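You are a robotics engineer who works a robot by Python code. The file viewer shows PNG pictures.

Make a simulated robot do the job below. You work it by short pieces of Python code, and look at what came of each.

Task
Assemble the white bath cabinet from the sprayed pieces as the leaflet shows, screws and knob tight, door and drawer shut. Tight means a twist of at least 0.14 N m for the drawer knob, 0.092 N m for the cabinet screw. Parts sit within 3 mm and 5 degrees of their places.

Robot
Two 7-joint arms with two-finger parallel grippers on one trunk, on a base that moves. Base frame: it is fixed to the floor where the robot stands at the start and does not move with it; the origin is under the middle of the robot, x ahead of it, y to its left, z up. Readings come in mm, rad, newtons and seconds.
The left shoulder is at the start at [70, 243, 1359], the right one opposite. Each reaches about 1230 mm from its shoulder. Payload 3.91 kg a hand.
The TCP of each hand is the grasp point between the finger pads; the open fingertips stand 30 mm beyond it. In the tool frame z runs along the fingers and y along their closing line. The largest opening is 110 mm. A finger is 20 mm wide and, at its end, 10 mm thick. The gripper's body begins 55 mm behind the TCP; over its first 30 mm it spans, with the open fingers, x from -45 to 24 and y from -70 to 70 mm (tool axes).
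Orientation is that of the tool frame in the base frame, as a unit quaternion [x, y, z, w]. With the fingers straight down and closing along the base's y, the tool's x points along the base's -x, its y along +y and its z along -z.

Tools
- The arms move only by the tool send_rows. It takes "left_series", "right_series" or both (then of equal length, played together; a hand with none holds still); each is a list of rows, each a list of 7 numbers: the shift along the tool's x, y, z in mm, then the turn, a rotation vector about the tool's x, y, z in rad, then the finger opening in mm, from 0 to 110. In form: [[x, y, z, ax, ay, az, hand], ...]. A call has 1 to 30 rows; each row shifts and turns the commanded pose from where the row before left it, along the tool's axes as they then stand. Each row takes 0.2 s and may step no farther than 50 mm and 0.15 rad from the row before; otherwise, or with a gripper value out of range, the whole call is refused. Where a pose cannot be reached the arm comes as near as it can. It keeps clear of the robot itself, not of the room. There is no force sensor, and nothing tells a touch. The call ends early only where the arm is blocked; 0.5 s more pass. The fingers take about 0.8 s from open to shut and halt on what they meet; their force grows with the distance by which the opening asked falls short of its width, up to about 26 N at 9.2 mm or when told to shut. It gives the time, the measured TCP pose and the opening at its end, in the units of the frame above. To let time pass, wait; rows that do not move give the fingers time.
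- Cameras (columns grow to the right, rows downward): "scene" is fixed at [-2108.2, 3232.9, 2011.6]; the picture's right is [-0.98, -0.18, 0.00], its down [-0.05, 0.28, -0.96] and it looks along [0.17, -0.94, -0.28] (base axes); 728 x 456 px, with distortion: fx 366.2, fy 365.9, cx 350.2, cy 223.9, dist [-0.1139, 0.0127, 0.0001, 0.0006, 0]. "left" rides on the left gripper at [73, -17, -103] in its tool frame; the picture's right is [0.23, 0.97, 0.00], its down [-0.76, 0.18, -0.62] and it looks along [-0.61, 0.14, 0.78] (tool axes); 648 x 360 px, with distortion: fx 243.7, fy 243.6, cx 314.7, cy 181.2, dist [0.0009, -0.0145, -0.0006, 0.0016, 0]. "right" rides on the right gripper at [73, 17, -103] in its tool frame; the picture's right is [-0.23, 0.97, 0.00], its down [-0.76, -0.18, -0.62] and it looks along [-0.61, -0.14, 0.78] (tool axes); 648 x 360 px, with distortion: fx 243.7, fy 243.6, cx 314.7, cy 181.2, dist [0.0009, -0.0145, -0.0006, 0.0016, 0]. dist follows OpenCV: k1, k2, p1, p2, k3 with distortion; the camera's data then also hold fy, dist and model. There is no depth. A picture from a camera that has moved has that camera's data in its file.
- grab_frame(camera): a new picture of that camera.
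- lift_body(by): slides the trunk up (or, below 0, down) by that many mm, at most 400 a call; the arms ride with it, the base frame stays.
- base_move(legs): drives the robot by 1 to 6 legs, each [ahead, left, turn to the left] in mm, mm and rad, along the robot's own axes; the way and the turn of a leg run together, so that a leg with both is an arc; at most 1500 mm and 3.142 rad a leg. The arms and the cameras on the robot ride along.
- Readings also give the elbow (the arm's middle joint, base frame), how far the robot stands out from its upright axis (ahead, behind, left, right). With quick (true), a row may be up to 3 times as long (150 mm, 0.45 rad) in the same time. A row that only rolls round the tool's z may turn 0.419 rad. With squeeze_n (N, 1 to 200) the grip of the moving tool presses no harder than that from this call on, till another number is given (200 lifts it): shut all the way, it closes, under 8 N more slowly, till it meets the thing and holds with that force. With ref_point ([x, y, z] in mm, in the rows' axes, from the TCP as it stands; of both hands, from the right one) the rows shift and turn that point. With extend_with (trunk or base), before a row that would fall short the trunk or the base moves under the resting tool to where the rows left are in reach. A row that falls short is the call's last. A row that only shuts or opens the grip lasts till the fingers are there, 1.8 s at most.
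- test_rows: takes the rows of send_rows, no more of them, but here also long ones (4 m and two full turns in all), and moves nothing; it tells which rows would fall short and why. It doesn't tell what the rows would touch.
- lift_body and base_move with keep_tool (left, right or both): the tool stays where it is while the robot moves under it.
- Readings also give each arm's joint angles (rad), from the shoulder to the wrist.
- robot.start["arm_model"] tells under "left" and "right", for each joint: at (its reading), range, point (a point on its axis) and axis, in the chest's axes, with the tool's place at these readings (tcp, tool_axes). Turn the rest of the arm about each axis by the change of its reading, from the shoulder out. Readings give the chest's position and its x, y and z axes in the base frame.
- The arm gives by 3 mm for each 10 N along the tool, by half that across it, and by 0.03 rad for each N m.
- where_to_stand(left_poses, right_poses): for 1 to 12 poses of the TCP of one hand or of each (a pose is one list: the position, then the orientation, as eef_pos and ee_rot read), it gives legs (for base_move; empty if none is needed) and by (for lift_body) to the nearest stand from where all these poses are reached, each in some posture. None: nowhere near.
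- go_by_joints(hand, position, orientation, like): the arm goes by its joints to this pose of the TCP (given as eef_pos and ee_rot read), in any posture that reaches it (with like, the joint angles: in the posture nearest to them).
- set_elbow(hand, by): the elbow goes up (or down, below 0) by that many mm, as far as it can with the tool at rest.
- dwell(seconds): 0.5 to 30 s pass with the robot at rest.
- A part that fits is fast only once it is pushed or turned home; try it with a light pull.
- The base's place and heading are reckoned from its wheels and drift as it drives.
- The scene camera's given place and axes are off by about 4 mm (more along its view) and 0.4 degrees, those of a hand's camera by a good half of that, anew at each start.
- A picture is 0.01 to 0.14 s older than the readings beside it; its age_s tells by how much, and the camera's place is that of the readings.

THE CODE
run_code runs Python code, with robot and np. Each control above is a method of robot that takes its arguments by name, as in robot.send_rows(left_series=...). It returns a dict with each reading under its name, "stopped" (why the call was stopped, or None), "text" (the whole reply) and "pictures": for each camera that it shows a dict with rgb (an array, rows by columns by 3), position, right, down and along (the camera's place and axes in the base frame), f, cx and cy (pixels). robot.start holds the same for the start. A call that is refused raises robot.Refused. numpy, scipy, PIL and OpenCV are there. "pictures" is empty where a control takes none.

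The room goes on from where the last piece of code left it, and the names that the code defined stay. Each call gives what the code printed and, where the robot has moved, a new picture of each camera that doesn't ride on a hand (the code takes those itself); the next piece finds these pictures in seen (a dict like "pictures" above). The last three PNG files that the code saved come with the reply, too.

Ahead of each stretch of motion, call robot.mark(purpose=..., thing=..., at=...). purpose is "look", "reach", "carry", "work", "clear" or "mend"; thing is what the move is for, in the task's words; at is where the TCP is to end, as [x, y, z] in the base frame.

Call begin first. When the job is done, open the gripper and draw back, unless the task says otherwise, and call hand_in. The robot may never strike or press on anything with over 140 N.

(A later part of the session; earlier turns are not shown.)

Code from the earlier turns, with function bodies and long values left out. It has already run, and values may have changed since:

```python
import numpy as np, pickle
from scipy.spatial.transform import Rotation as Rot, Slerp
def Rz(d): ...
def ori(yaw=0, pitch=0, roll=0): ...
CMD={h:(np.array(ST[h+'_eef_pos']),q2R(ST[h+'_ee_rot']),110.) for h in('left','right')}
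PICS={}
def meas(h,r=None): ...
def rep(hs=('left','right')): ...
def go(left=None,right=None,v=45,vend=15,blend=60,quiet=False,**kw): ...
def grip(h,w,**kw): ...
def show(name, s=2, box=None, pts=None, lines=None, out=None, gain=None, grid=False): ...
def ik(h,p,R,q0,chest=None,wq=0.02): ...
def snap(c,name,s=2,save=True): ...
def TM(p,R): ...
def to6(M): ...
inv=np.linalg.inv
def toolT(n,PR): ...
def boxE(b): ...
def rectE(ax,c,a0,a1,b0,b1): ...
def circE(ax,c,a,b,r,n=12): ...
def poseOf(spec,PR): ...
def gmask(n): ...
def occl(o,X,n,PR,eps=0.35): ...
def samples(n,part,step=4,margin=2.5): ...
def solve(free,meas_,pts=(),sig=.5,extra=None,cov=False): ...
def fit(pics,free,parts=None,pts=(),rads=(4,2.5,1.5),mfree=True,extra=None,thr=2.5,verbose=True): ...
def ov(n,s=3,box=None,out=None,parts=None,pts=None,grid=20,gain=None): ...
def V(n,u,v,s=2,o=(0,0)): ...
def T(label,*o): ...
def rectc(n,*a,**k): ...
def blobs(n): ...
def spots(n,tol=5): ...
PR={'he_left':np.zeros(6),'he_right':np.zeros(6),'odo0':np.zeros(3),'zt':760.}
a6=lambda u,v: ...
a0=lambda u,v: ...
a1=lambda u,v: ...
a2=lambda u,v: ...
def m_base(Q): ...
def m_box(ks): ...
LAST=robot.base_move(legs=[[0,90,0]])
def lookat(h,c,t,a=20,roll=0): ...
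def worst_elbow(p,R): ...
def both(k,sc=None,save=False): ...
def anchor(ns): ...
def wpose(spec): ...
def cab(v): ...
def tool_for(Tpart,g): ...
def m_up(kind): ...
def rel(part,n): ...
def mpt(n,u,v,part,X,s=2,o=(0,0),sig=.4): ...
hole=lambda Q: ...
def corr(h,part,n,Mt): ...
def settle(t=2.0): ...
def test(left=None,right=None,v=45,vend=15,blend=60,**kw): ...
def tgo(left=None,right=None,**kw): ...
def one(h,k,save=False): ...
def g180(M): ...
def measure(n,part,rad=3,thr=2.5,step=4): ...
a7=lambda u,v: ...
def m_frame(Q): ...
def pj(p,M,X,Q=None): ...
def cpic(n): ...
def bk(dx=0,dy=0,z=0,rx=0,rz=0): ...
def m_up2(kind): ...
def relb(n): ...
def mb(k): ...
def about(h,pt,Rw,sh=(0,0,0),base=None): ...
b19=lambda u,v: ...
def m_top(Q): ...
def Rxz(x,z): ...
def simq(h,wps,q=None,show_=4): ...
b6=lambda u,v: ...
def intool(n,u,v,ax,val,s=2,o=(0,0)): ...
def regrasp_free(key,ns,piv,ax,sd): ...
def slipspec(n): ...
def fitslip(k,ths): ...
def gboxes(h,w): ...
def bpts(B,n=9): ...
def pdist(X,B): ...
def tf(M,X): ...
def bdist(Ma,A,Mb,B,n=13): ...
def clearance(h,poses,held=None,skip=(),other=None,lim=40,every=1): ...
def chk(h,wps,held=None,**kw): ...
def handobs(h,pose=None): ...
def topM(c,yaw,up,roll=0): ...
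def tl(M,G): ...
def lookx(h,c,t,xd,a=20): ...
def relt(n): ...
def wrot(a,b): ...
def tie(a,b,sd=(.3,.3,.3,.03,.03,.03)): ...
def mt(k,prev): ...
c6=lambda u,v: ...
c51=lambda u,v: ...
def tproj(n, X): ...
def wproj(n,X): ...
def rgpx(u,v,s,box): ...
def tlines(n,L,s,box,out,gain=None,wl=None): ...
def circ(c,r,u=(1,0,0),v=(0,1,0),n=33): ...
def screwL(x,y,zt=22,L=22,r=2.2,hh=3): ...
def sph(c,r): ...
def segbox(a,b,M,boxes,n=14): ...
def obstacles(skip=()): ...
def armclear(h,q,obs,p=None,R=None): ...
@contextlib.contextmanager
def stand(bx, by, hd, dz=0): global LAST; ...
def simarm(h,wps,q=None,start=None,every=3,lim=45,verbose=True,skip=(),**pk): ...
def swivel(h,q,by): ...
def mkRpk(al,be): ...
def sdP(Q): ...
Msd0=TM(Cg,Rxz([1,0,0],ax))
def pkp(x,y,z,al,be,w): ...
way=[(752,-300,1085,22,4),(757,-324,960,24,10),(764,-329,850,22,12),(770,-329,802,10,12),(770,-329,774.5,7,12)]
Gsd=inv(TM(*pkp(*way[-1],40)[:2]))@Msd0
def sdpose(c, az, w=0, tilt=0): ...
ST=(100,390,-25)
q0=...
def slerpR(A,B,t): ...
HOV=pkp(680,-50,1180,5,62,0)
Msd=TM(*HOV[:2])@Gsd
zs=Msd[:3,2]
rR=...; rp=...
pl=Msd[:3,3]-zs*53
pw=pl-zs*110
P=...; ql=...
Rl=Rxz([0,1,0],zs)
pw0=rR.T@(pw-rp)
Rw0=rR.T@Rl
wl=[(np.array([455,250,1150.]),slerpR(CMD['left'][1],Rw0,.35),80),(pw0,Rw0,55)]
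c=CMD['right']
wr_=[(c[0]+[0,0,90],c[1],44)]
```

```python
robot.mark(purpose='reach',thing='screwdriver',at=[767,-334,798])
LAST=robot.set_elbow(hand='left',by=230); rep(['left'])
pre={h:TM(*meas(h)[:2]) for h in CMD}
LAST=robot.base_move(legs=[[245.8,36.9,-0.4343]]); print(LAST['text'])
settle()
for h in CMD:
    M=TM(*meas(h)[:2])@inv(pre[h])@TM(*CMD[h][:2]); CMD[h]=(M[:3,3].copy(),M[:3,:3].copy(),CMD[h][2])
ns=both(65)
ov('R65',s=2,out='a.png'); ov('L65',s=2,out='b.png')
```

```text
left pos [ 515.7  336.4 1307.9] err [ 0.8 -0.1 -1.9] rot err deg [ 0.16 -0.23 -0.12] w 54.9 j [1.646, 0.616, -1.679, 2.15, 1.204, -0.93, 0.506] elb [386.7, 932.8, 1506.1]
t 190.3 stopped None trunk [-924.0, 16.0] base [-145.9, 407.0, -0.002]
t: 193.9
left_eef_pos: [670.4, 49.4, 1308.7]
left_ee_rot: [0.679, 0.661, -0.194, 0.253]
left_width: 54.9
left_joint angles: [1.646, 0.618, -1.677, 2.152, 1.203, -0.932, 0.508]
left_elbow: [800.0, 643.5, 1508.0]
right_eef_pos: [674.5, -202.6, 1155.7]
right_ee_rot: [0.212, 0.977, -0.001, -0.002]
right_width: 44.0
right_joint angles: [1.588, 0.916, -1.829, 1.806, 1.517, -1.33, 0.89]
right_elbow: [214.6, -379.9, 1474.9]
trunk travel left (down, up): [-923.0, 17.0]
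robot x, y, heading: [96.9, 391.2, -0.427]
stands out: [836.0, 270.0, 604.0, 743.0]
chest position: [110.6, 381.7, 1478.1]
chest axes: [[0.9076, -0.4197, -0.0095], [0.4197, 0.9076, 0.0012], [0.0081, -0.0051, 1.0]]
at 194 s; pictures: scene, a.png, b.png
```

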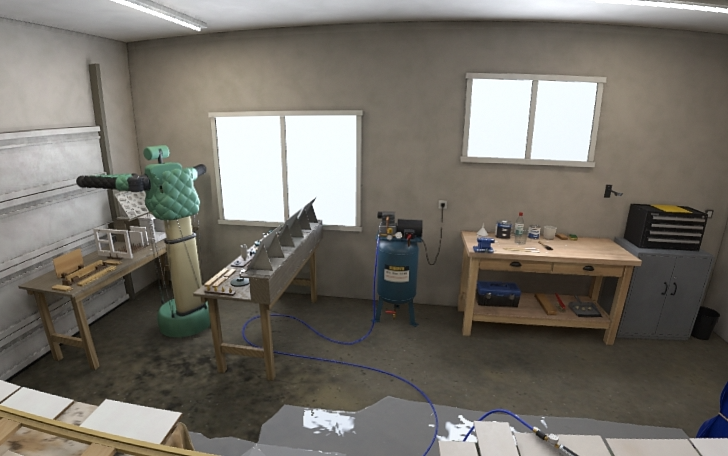

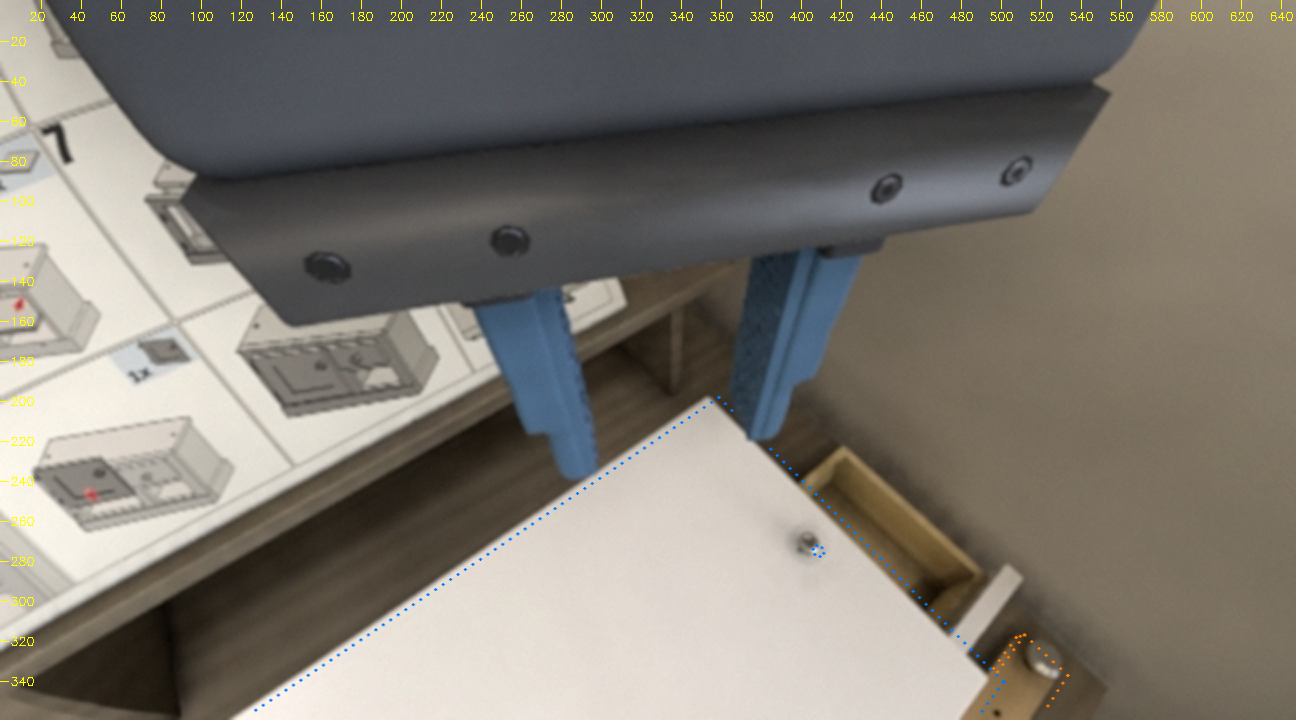

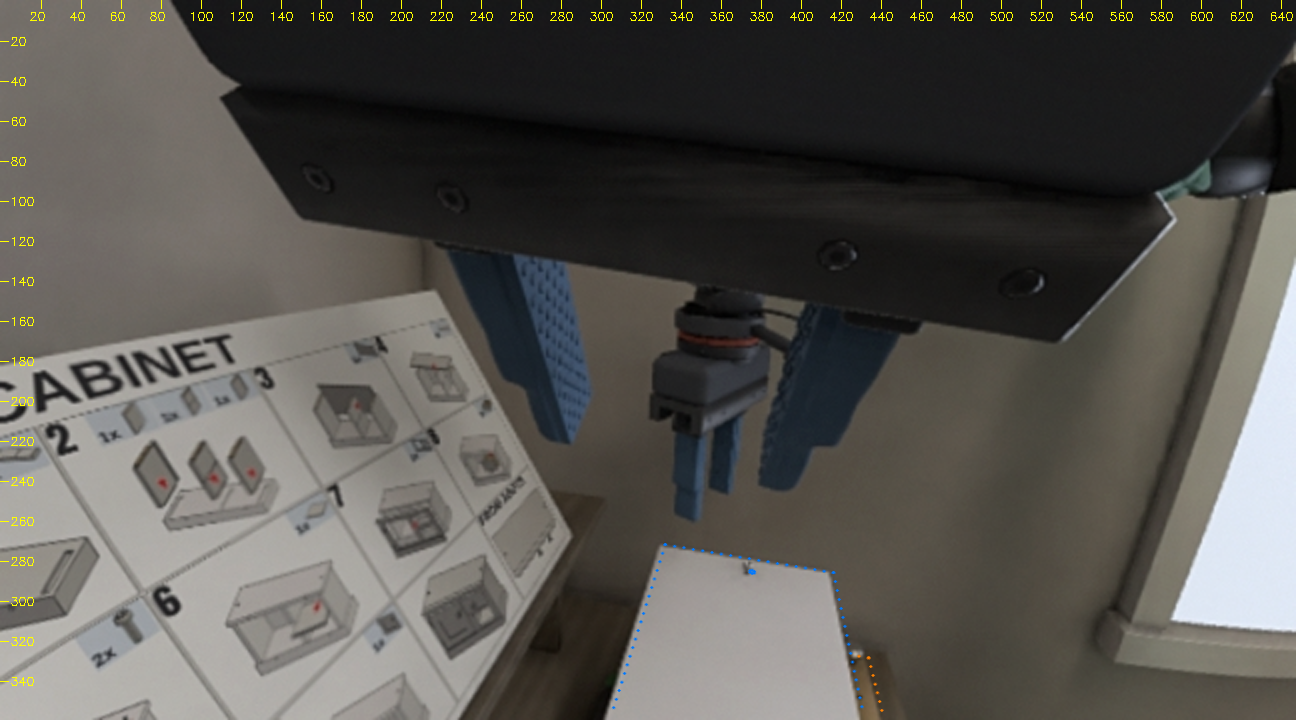

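```python
_snap0=snap
CUR_ODO='odo2'; PR['odo2']=np.zeros(3)
def snap(c,name,s=2,save=True):
    p=_snap0(c,name,s,False); p['odo']=CUR_ODO
    if save: show(name,s=s)
    return p
for n in ns: PICS[n]['odo']='odo2'
fit(ns,{'odo2':np.array([10,10,1.])},parts=['top','holder'],rads=(8,5,3,1.5))
print(PR['odo2'])
ov('R65',s=2,out='a.png')
show('L65',s=5,box=(0,200,300,360),out='b.png')
show('R65',s=6,box=(0,130,240,290),out='c.png')
```

```text
L65 top:66/0.08 holder:9/0.05 pts [] m [ 0.58 -0.26  0.73  0.03 -0.02  0.02]
R65 top:123/0.11 holder:15/0.09 pts [] m [-0.13  0.04 -0.13  0.06 -0.04 -0.01]
  odo2 [-2.57  0.51 -0.37] +- [0.93 1.76 0.13]
[-2.57   0.505 -0.365]
at 194 s; pictures: a.png, b.png, c.png
```

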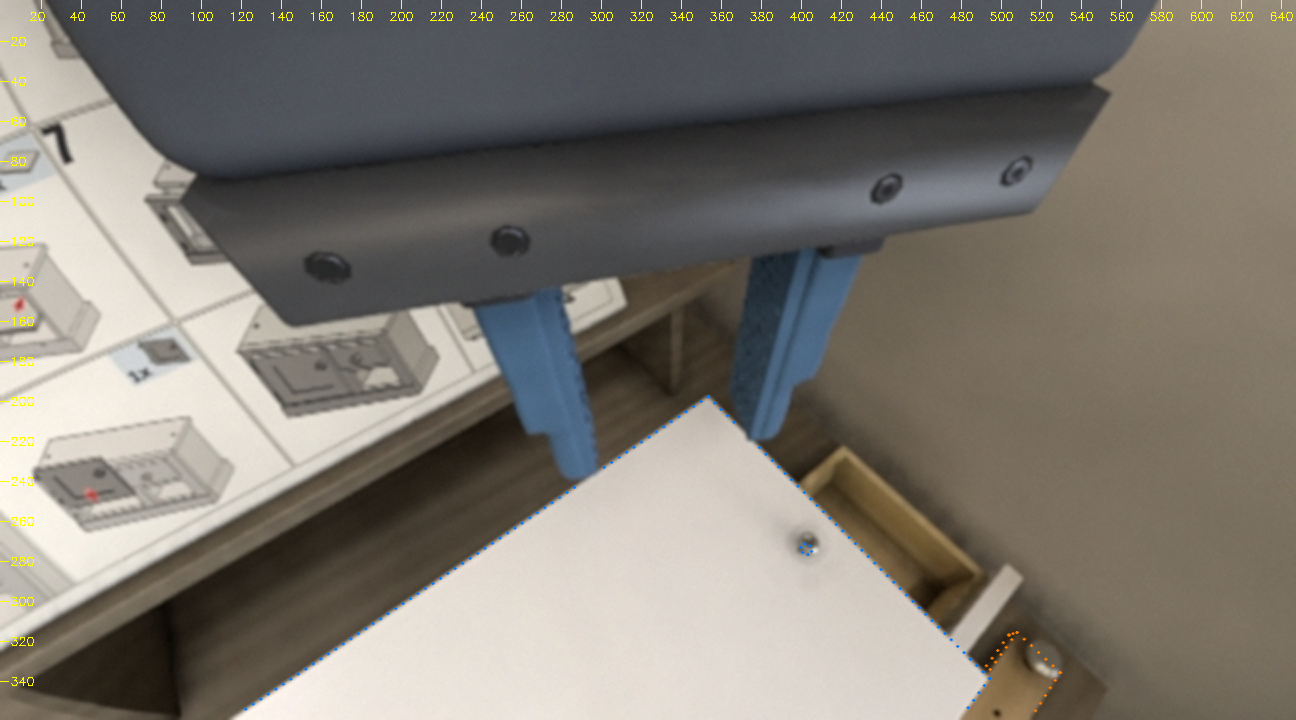

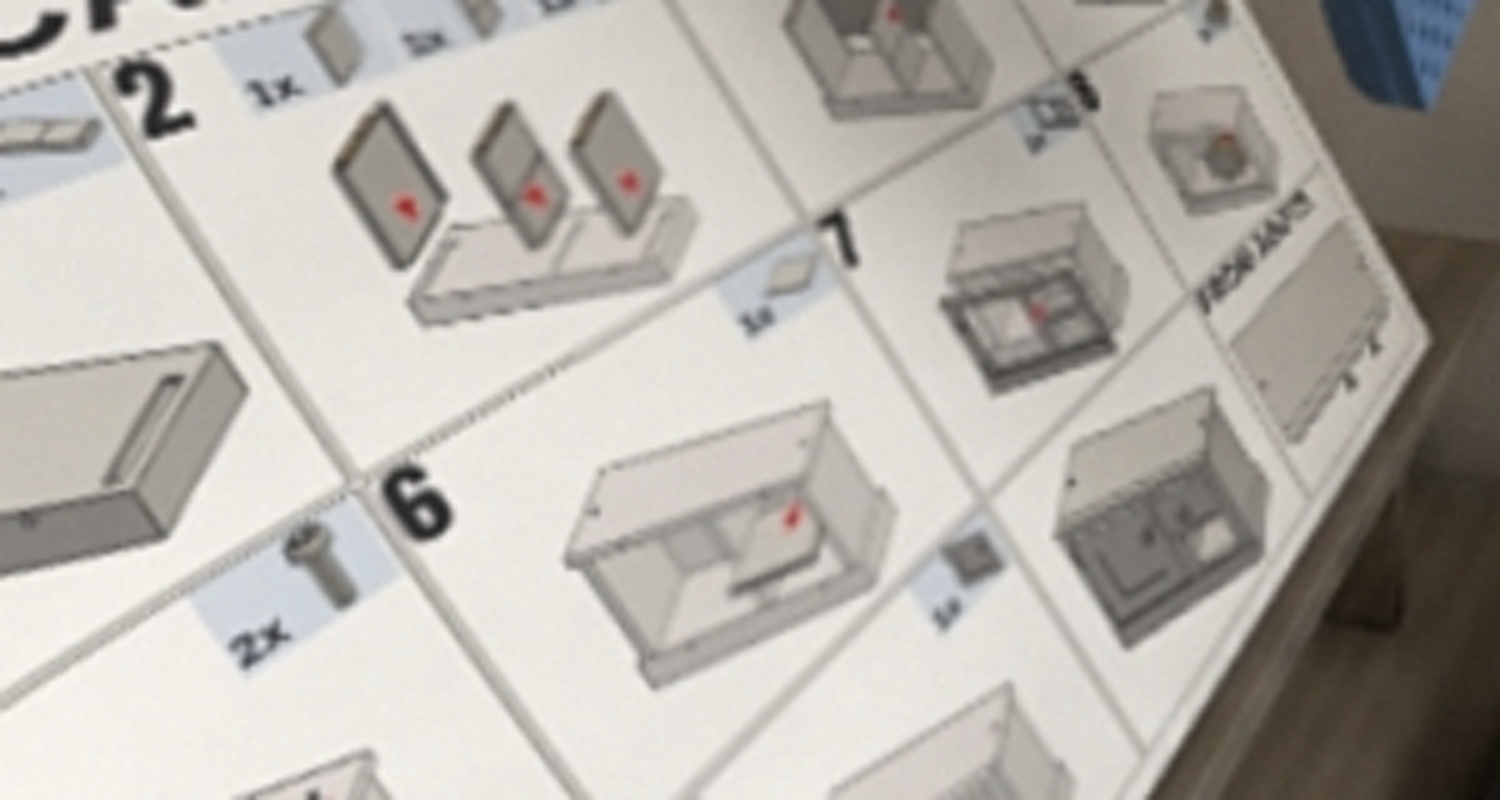

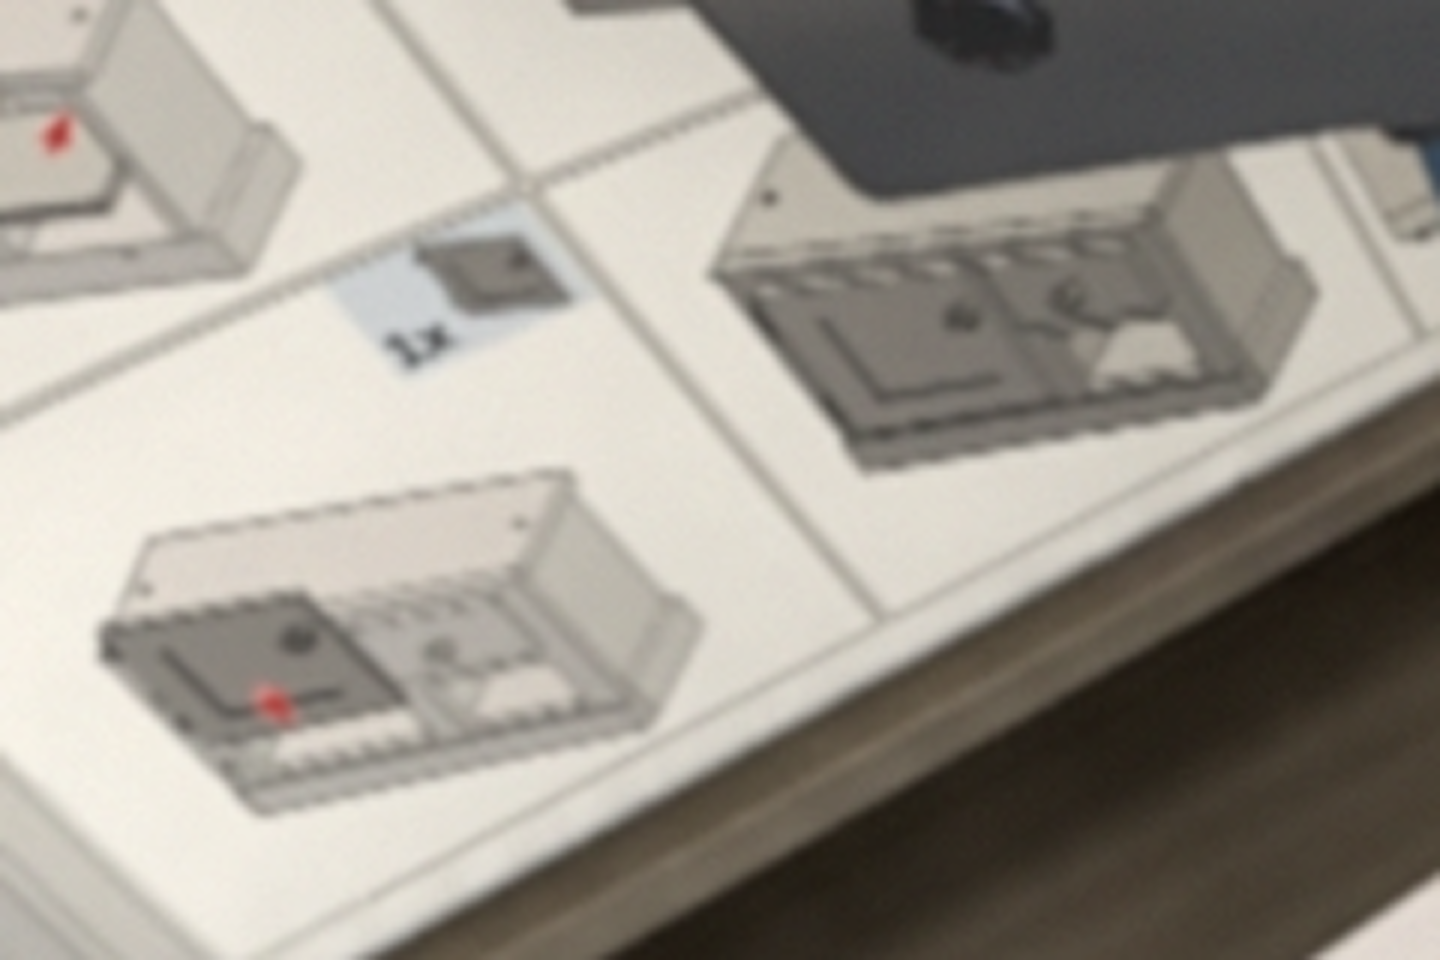

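```python
anchor(ns)
wl=[np.linspace([808,-383,z],[808,-50,z],20) for z in(978,1003)]+[np.array([[808,-383,978],[808,-383,1003.],[900,-383,1003]])]
tlines('R65',[],4,(0,120,400,360),'a.png',wl=wl,gain=1.6)
tlines('L65',[],6,(180,220,340,360),'b.png',wl=wl,gain=2.5)
wps=[pkp(*w,44) for w in way]
q,P=simarm('right',wps,every=4); clearance('right',P,lim=30,other=handobs('left'))
print(test(right=wps))
```

```text
left true-cmd [-3.47 -4.63 -1.69] [-0.06 -0.16 -0.51]
right true-cmd [-4.23 -4.37  1.65] [ 0.1   0.16 -0.22]
0 [ 672. -209. 1156.] [ 1.58  0.9  -1.83  1.78  1.51 -1.32  0.83] 0.0 [ 219. -384. 1470.]
4 [ 690. -233. 1143.] [ 1.58  0.91 -1.86  1.76  1.41 -1.23  0.35] 0.0 [ 218. -384. 1468.]
8 [ 709. -257. 1130.] [ 1.57  0.92 -1.88  1.72  1.35 -1.09 -0.19] 0.0 [ 210. -386. 1464.]
12 [ 728. -282. 1117.] [ 1.55  0.93 -1.88  1.66  1.39 -0.94 -0.8 ] 0.0 [ 204. -388. 1457.]
16 [ 745. -315. 1044.] [ 1.42  0.91 -1.84  1.49  1.58 -0.76 -1.47] 0.0 [ 212. -382. 1411.]
20 [ 757. -334.  868.] [ 1.17  0.74 -1.76  1.12  1.81 -0.71 -1.82] 0.0 [ 268. -335. 1304.]
23 [ 767. -334.  798.] [ 1.12  0.56 -1.78  0.8   1.88 -0.91 -1.9 ] 0.0 [ 339. -275. 1259.]
right n 24 ikerr 0.0 margin 0.68 arm clear {'wall': (27, 13), 'stand': (14, 23), 'top': (27, 23), 'RS': (44, 23)}
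right 24 {('fingers', 'table'): (np.float64(1.7), 23), ('body', 'stand'): (np.float64(8.4), 21), ('body', 'drawer'): (np.float64(20.0), 23), ('fingers', 'stand'): (np.float64(18.8), 17), ('body', 'top'): (np.float64(15.1), 17), ('fingers', 'top'): (np.float64(25.7), 15)}
True
at 194 s; pictures: scene, a.png, b.png
```

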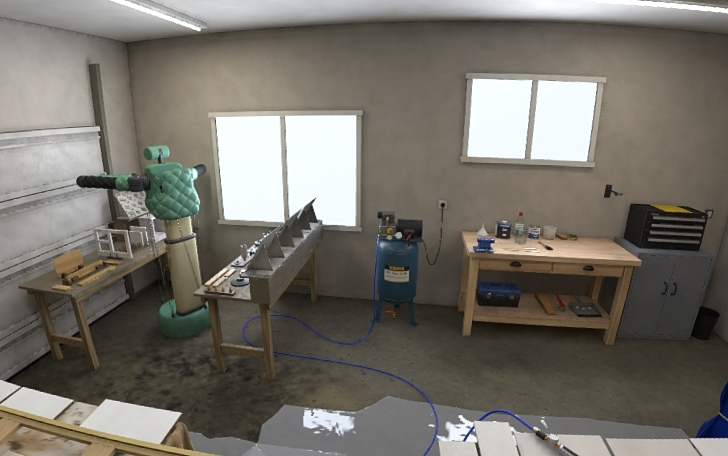

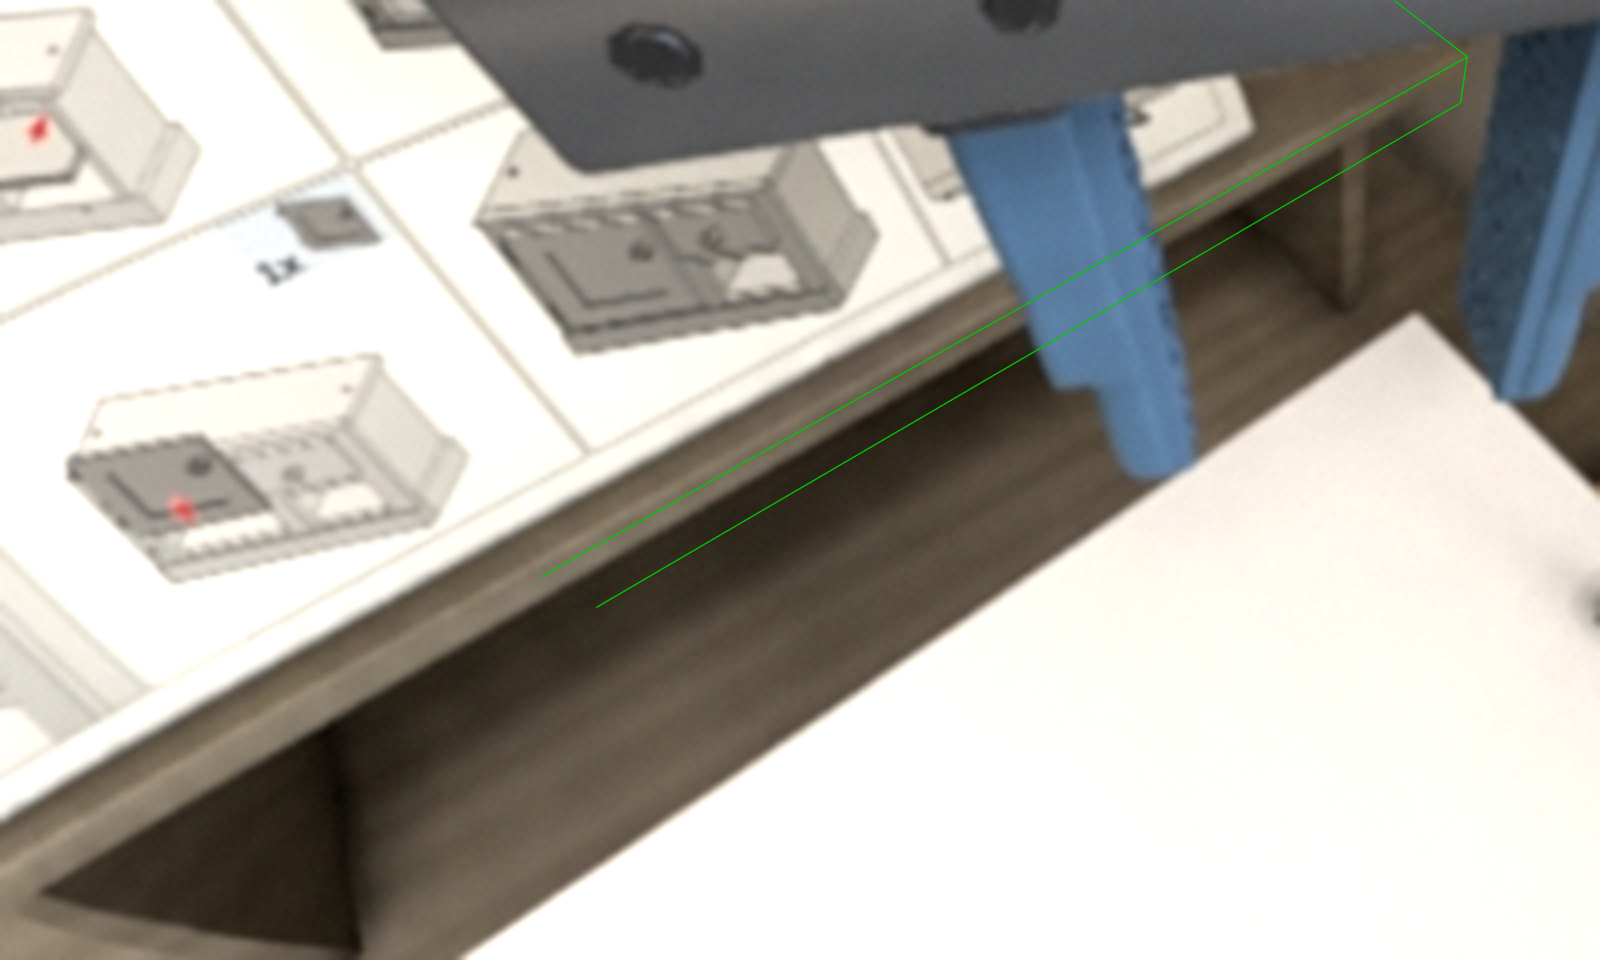

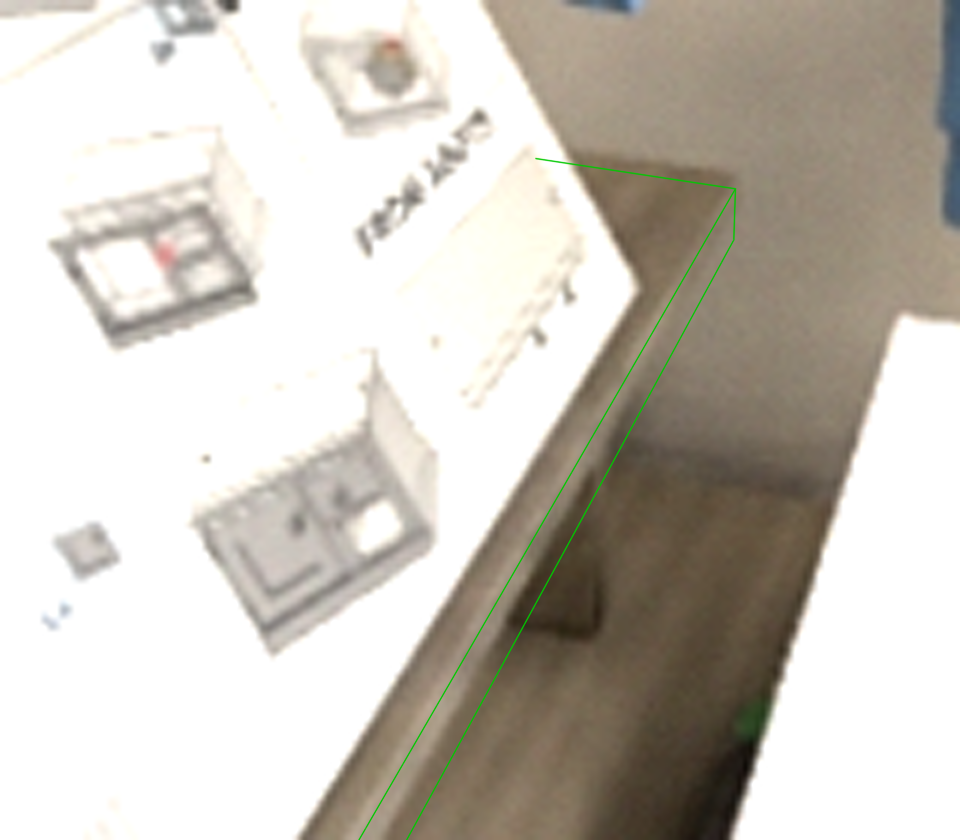

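```python
robot.mark(purpose='reach',thing='screwdriver',at=[767,-334,798])
wps=[pkp(*w,44) for w in way[:3]]+[pkp(768,-329,815,14,12,44)]
go(right=wps,v=40,vend=12)
settle()
n=one('right',66)
ov(n,s=2,out='a.png')
```

```text
right pos [ 768.3 -330.8  835.9] err [ 6.   3.2 -1.9] rot err deg [0.46 0.15 0.48] w 44.0 j [1.171, 0.682, -1.794, 1.03, 1.848, -0.791, -1.841] elb [295.4, -313.7, 1296.4]
t 200.3 stopped None trunk [-923.0, 17.0] base [96.7, 391.4, -0.427]
at 200 s; pictures: scene, a.png
```

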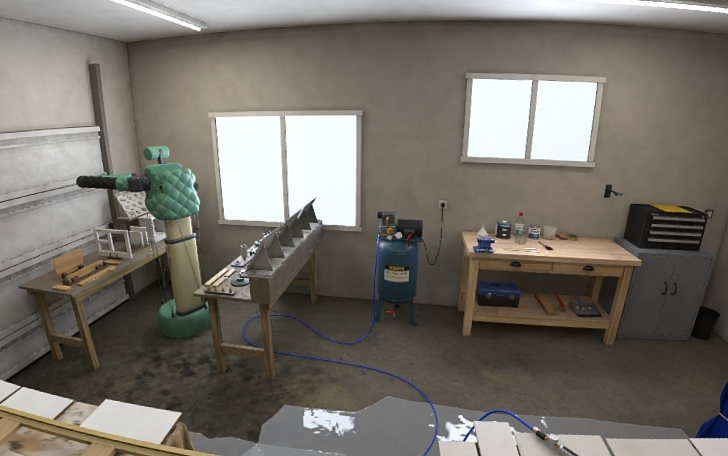

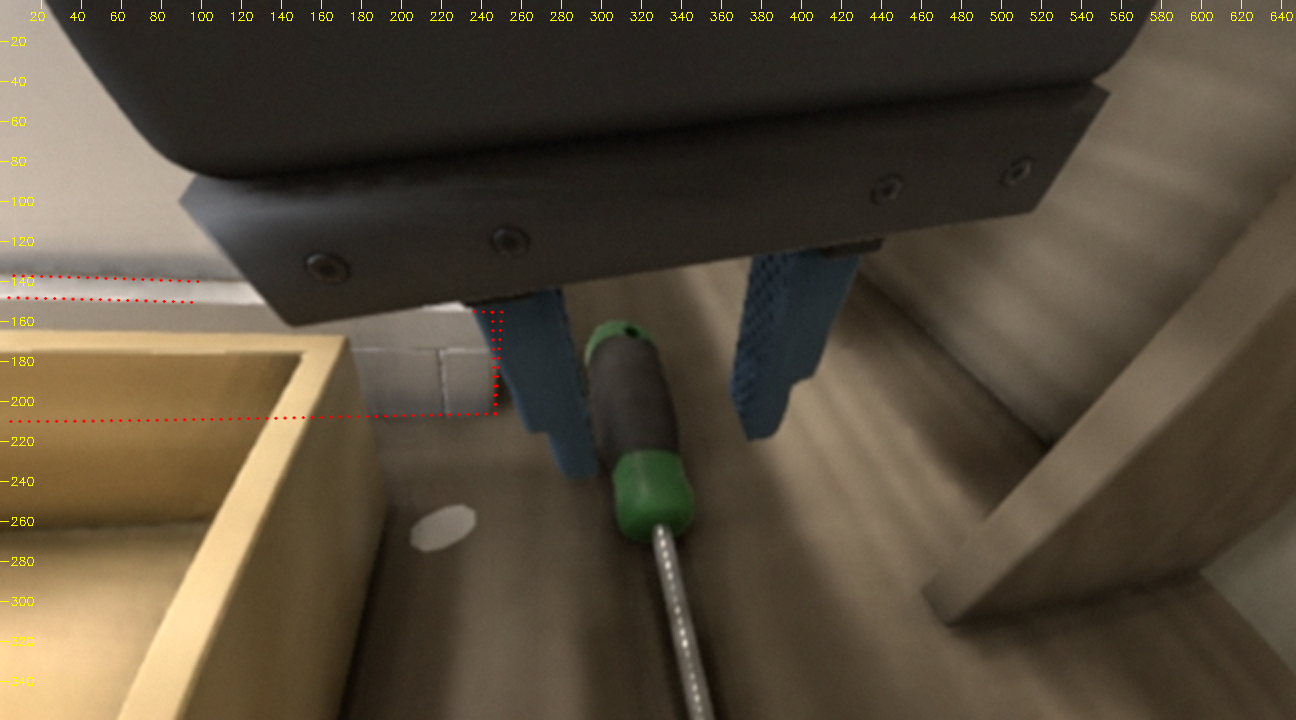

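```python
fit([n],{},parts=['base'])
print(to6(toolT(n,PR)),CMD['right'][0])
T('collar',('R1',503,296,8,(250,310)),('R2',462,192,8,(370,220)),('R66',660,527,2))
prof=[(-88,6),(-84,12),(-76,15.5),(-66,16.5),(-45,16.5),(-25,14),(-13,12.5),(0,14),(8,13.5),(13,9)]
def sdlines(M,prof=prof,tip=113):
    L=[tf(M,circ((0,0,z),r)) for z,r in prof]+[tf(M,np.array([[0,0,13],[0,0,tip]],float))]; return L
tlines('R66',[],6,(250,140,400,360),'a.png',wl=sdlines(Msd0),gain=2)
show('R66',s=6,box=(250,140,400,360),out='b.png',gain=2.2,grid=10)
```

```text
R66 base:70/0.27 pts [] m [-0.09 -0.44  0.1   0.03  0.05  0.04]
[ 762.287 -334.934  836.627 -115.773  112.779   -1.464] [ 762.321 -333.99   837.778]
collar [ 769.1 -341.5  778.8] [(-1.5, 0.0), (0.9, 0.4), (1.6, 2.0)]
at 200 s; pictures: a.png, b.png
```

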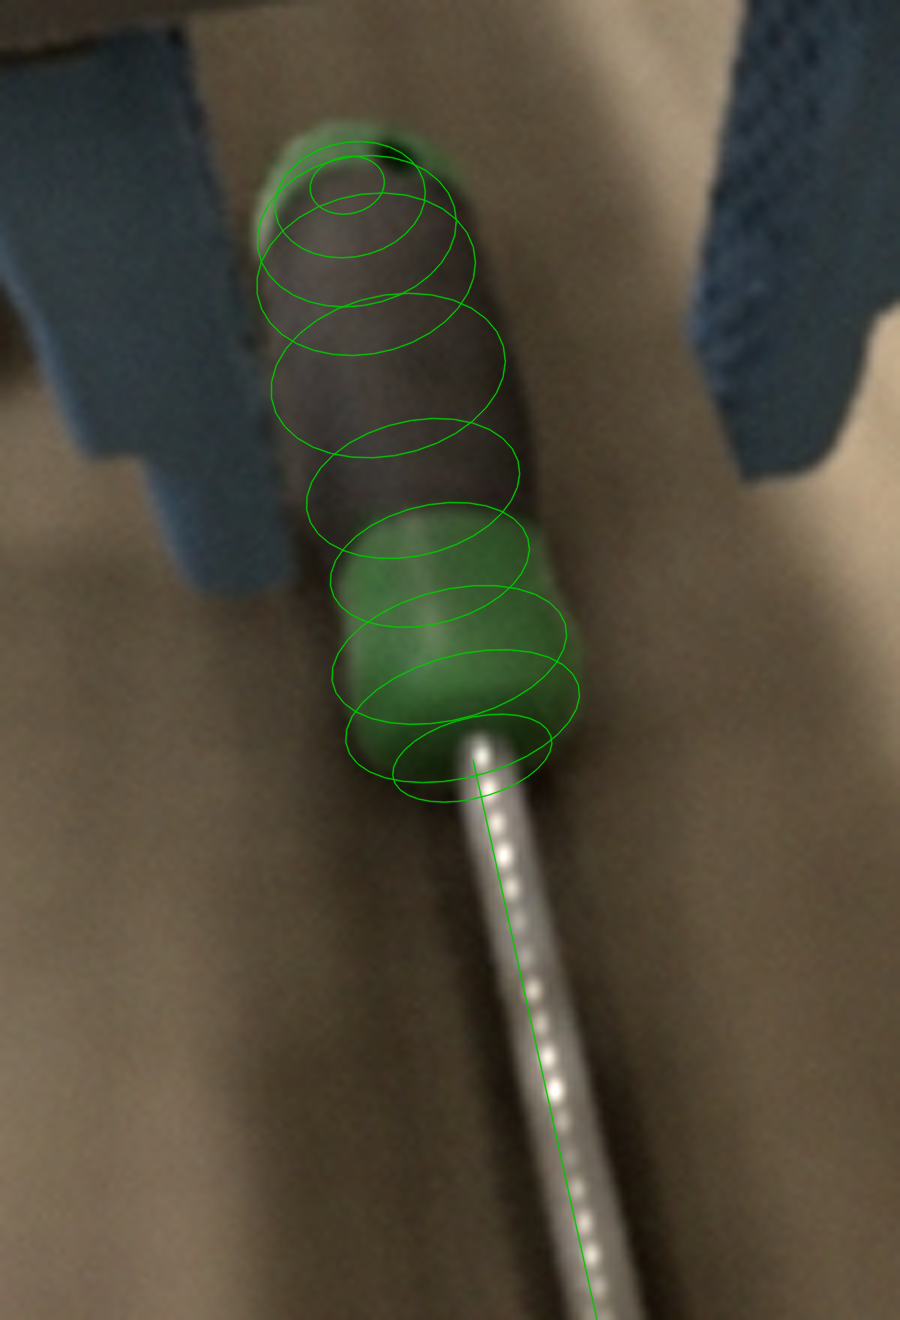

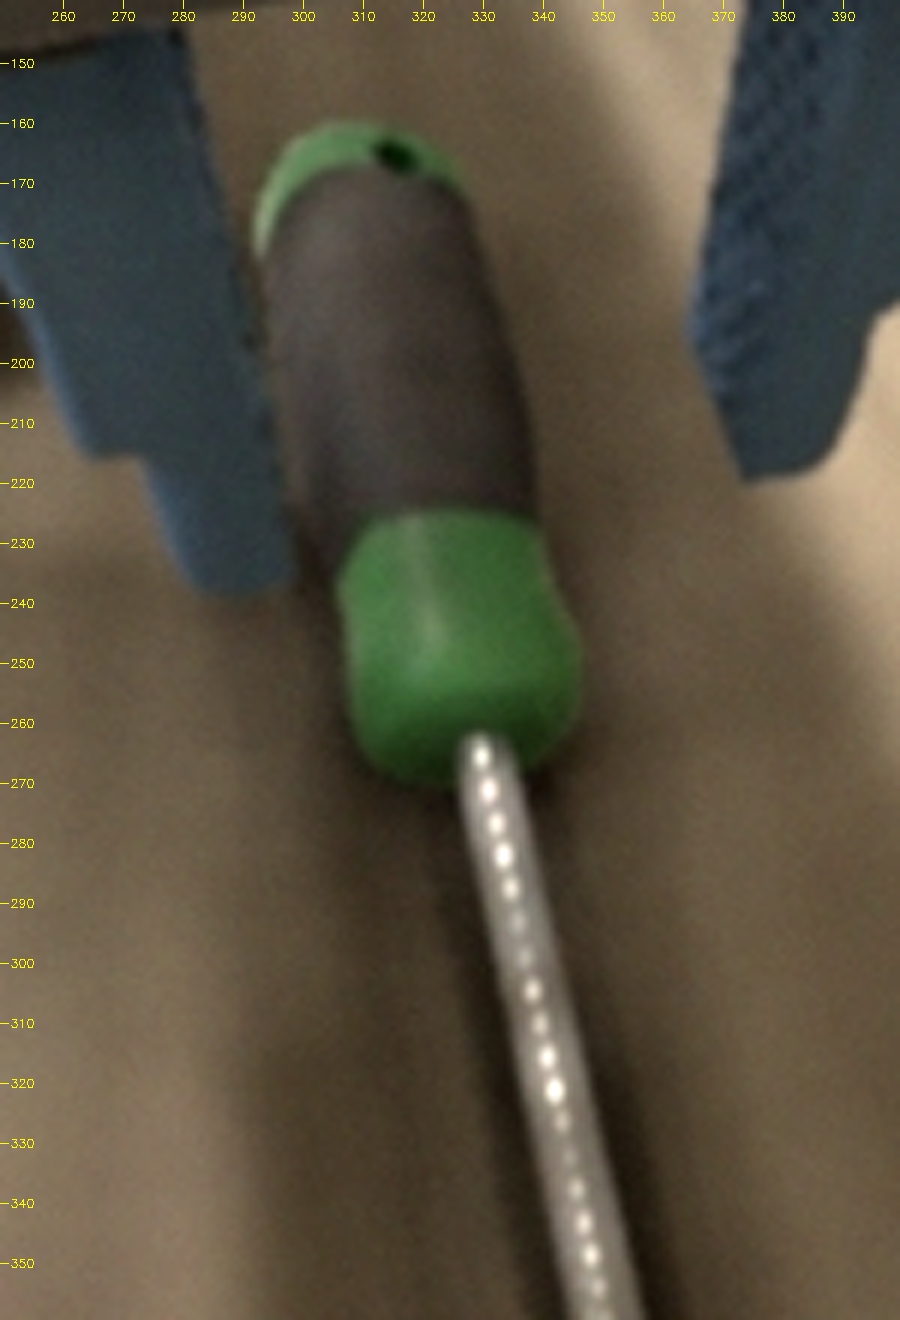

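```python
anchor([n])
Cg=np.array([770.8,-329,775.5]); Msd0=TM(Cg,Rxz([1,0,0],np.array([-.5,-113,-7.5])))
PK=pkp(770.8,-323.5,775.6,7,14,42)
wps=[pkp(770.8,-325,796,9,13.5,42),PK]
q,P=simarm('right',wps,v=15,vend=6,every=100); clearance('right',P,lim=30)
go(right=wps,v=15,vend=6)
settle()
n=one('right',67); fit([n],{},parts=['base']); print(to6(toolT(n,PR)),CMD['right'][0])
tlines(n,[],5,(230,110,430,330),'a.png',wl=sdlines(Msd0),gain=2.2)
```

```text
right true-cmd [-0.03 -0.94 -1.15] [0.31 0.23 0.08]
0 [ 763. -334.  833.] [ 1.16  0.65 -1.79  0.97  1.87 -0.82 -1.87] 0.0 [ 306. -309. 1284.]
4 [ 768. -329.  799.] [ 1.12  0.56 -1.78  0.8   1.92 -0.93 -1.93] 0.0 [ 340. -275. 1258.]
right n 5 ikerr 0.0 margin 0.76 arm clear {'stand': (13, 4), 'top': (28, 4)}
right 5 {('fingers', 'table'): (np.float64(2.6), 4), ('body', 'stand'): (np.float64(9.8), 0), ('body', 'drawer'): (np.float64(20.7), 4)}
right pos [ 772.5 -325.1  798.8] err [4.5 4.2 0.1] rot err deg [-0.03 -0.25  0.5 ] w 42.2 j [1.124, 0.585, -1.77, 0.86, 1.888, -0.915, -1.902] elb [326.5, -279.9, 1264.7]
t 201.8 stopped None trunk [-923.0, 17.0] base [96.6, 391.3, -0.427]
<string>:183: RuntimeWarning: invalid value encountered in scalar divide
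R67 base:70/0.28 pts [] m [ 0.89  0.28  1.11  0.04  0.02 -0.04]
[ 767.881 -328.74   798.75  -117.566  115.439    6.87 ] [ 767.962 -329.306  798.714]
at 202 s; pictures: scene, a.png
```

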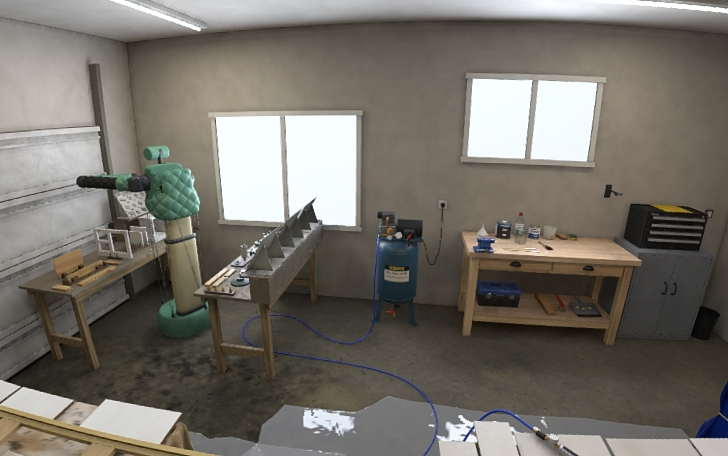

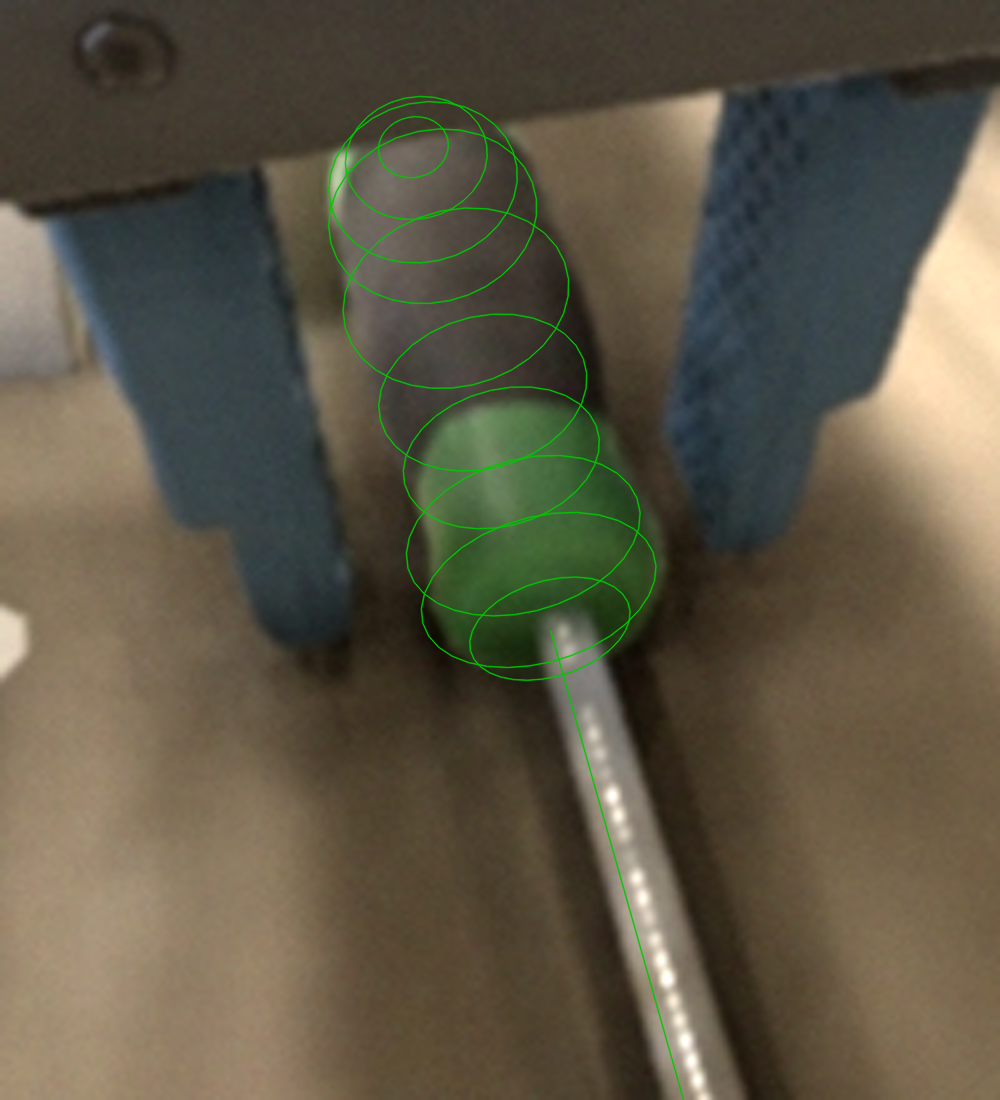

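```python
grip('right',0)
n=one('right',68)
robot.mark(purpose='carry',thing='screwdriver',at=HOV[0].tolist())
go(right=[pkp(770.5,-324,803,10,14,0)],v=15,vend=10)
settle()
n2=one('right',69)
Gsd=inv(TM(*PK[:2]))@Msd0
tlines(n,[tf(Gsd,x) for x in sdlines(np.eye(4))],4,(230,110,430,360),'a.png',gain=2.2)
tlines(n2,[tf(Gsd,x) for x in sdlines(np.eye(4))],4,(230,110,430,360),'b.png',gain=2.2)
```

```text
right pos [ 772.7 -326.3  797.8] err [ 4.7  3.  -0.9] rot err deg [-0.27 -0.33  0.47] w 27.4 j [1.124, 0.585, -1.77, 0.859, 1.885, -0.913, -1.901] elb [331.5, -278.8, 1267.4]
t 202.6 stopped None trunk [-923.0, 17.0] base [96.7, 391.4, -0.427]
right pos [ 771.5 -325.2  825. ] err [ 5.   4.6 -0.9] rot err deg [-0.01 -0.18  0.38] w 27.4 j [1.152, 0.639, -1.775, 0.956, 1.874, -0.871, -1.869] elb [316.0, -299.4, 1285.5]
t 204.3 stopped None trunk [-923.0, 17.0] base [96.7, 391.3, -0.427]
at 204 s; pictures: scene, a.png, b.png
```

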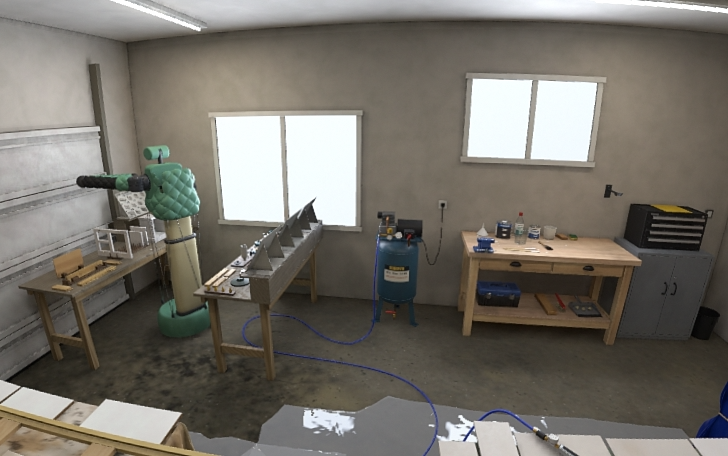

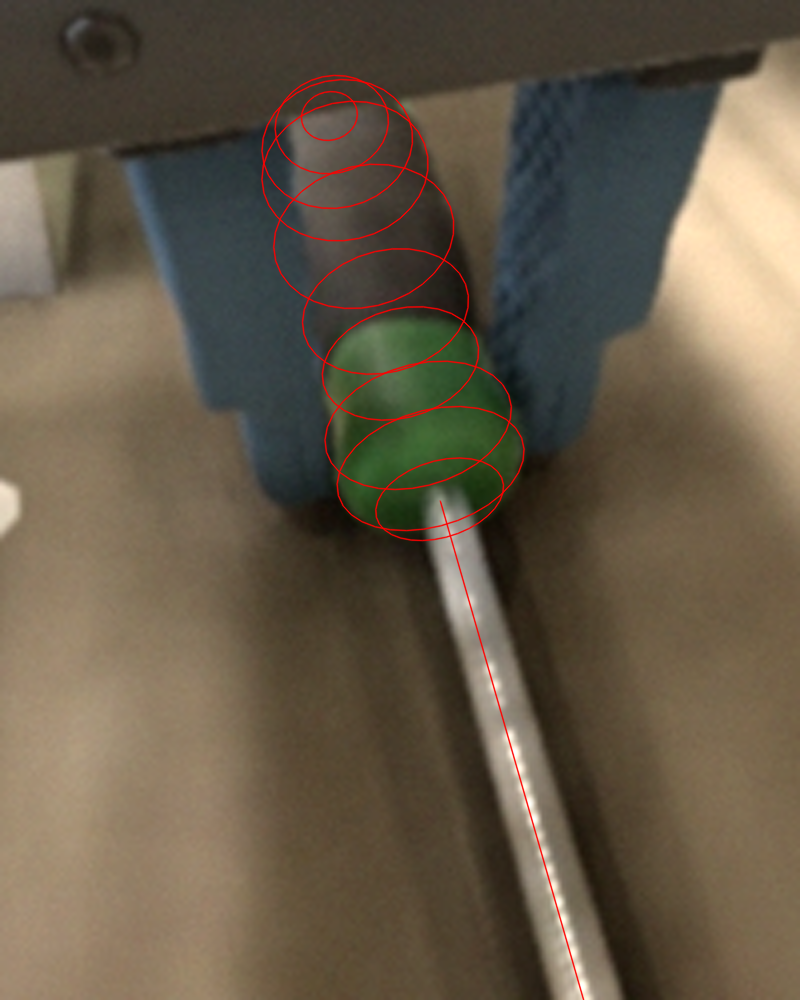

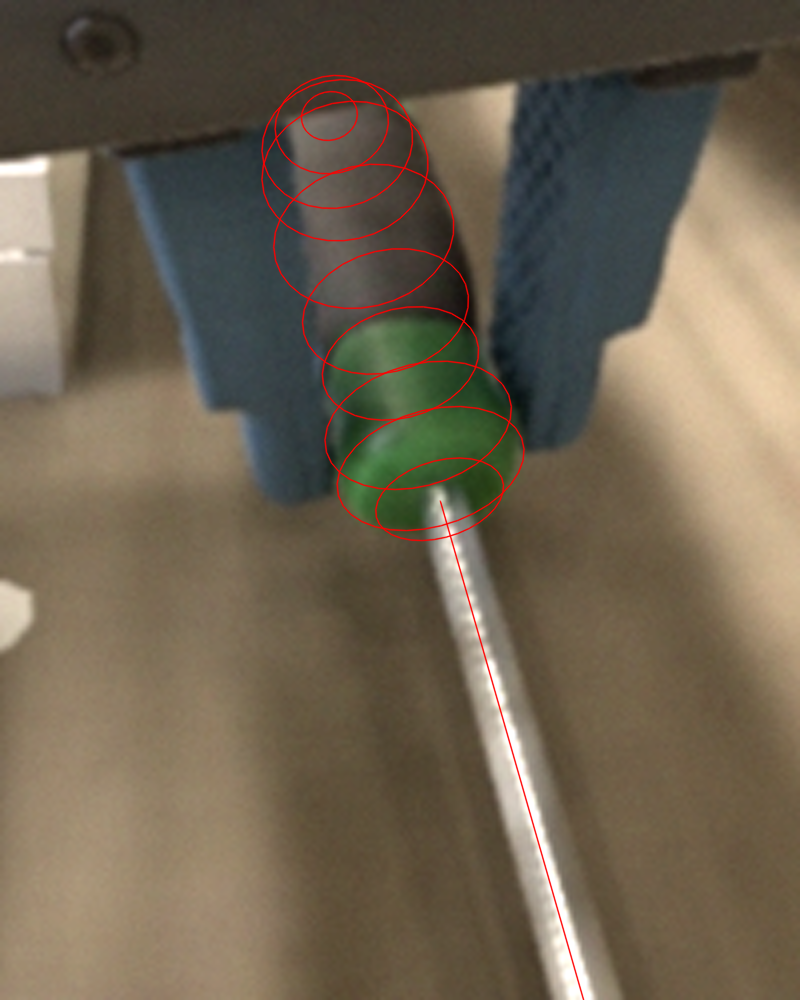

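```python
def alignR(R,a,b):
    # smallest extra turn that brings world vector a onto b
    v=np.cross(a,b); s=np.linalg.norm(v); return Rot.from_rotvec(v/max(s,1e-12)*np.arctan2(s,a@b)).as_matrix()@R
pL,RL,_=CMD['left']; zs=RL[:,2]
Rh=mkRpk(5,64); Rh=alignR(Rh,Rh@Gsd[:3,2],zs); ch=pL+zs*168
HOV=(ch-Rh@Gsd[:3,3],Rh,0)
out=[pkp(764,-326,850,22,14,0),pkp(757,-323,960,24,11,0),pkp(752,-300,1085,22,6,0),pkp(745,-200,1150,20,27,0),HOV]
q,P=simarm('right',out,every=3); clearance('right',P,held=('sd',Gsd),lim=35,other=handobs('left'))
print(test(right=out))
```

```text
0 [ 764. -330.  837.] [ 1.15  0.66 -1.76  0.97  1.88 -0.84 -1.89] 0.0 [ 303. -309. 1282.]
3 [ 750. -329.  945.] [ 1.25  0.84 -1.77  1.3   1.75 -0.7  -1.72] 0.0 [ 232. -362. 1346.]
6 [ 744. -308. 1070.] [ 1.43  0.93 -1.8   1.52  1.59 -0.82 -1.46] 0.0 [ 204. -384. 1415.]
9 [ 737. -228. 1156.] [ 1.46  0.95 -1.7   1.62  1.87 -0.95 -1.55] 0.0 [ 196. -388. 1429.]
12 [ 709. -147. 1179.] [ 1.38  0.94 -1.6   1.65  2.21 -1.06 -1.63] 0.0 [ 195. -385. 1404.]
15 [ 680.  -82. 1189.] [ 1.29  0.93 -1.54  1.69  2.47 -1.13 -1.66] 0.0 [ 196. -380. 1374.]
16 [ 676.  -74. 1190.] [ 1.27  0.93 -1.53  1.7   2.5  -1.14 -1.66] 0.0 [ 196. -379. 1370.]
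right n 17 ikerr 0.0 margin 0.36 arm clear {'stand': (37, 0), 'wall': (27, 8)}
right 17 {('sd', 'RS'): (np.float64(20.3), 5), ('sd', 'top'): (np.float64(20.0), 5), ('body', 'top'): (np.float64(18.1), 4), ('sd', 'stand'): (np.float64(30.9), 5), ('sd', 'back'): (np.float64(33.0), 5), ('body', 'RS'): (np.float64(31.8), 4), ('body', 'stand'): (np.float64(8.6), 0), ('body', 'wall'): (np.float64(32.2), 1)}
True
at 204 s; pictures: scene
```

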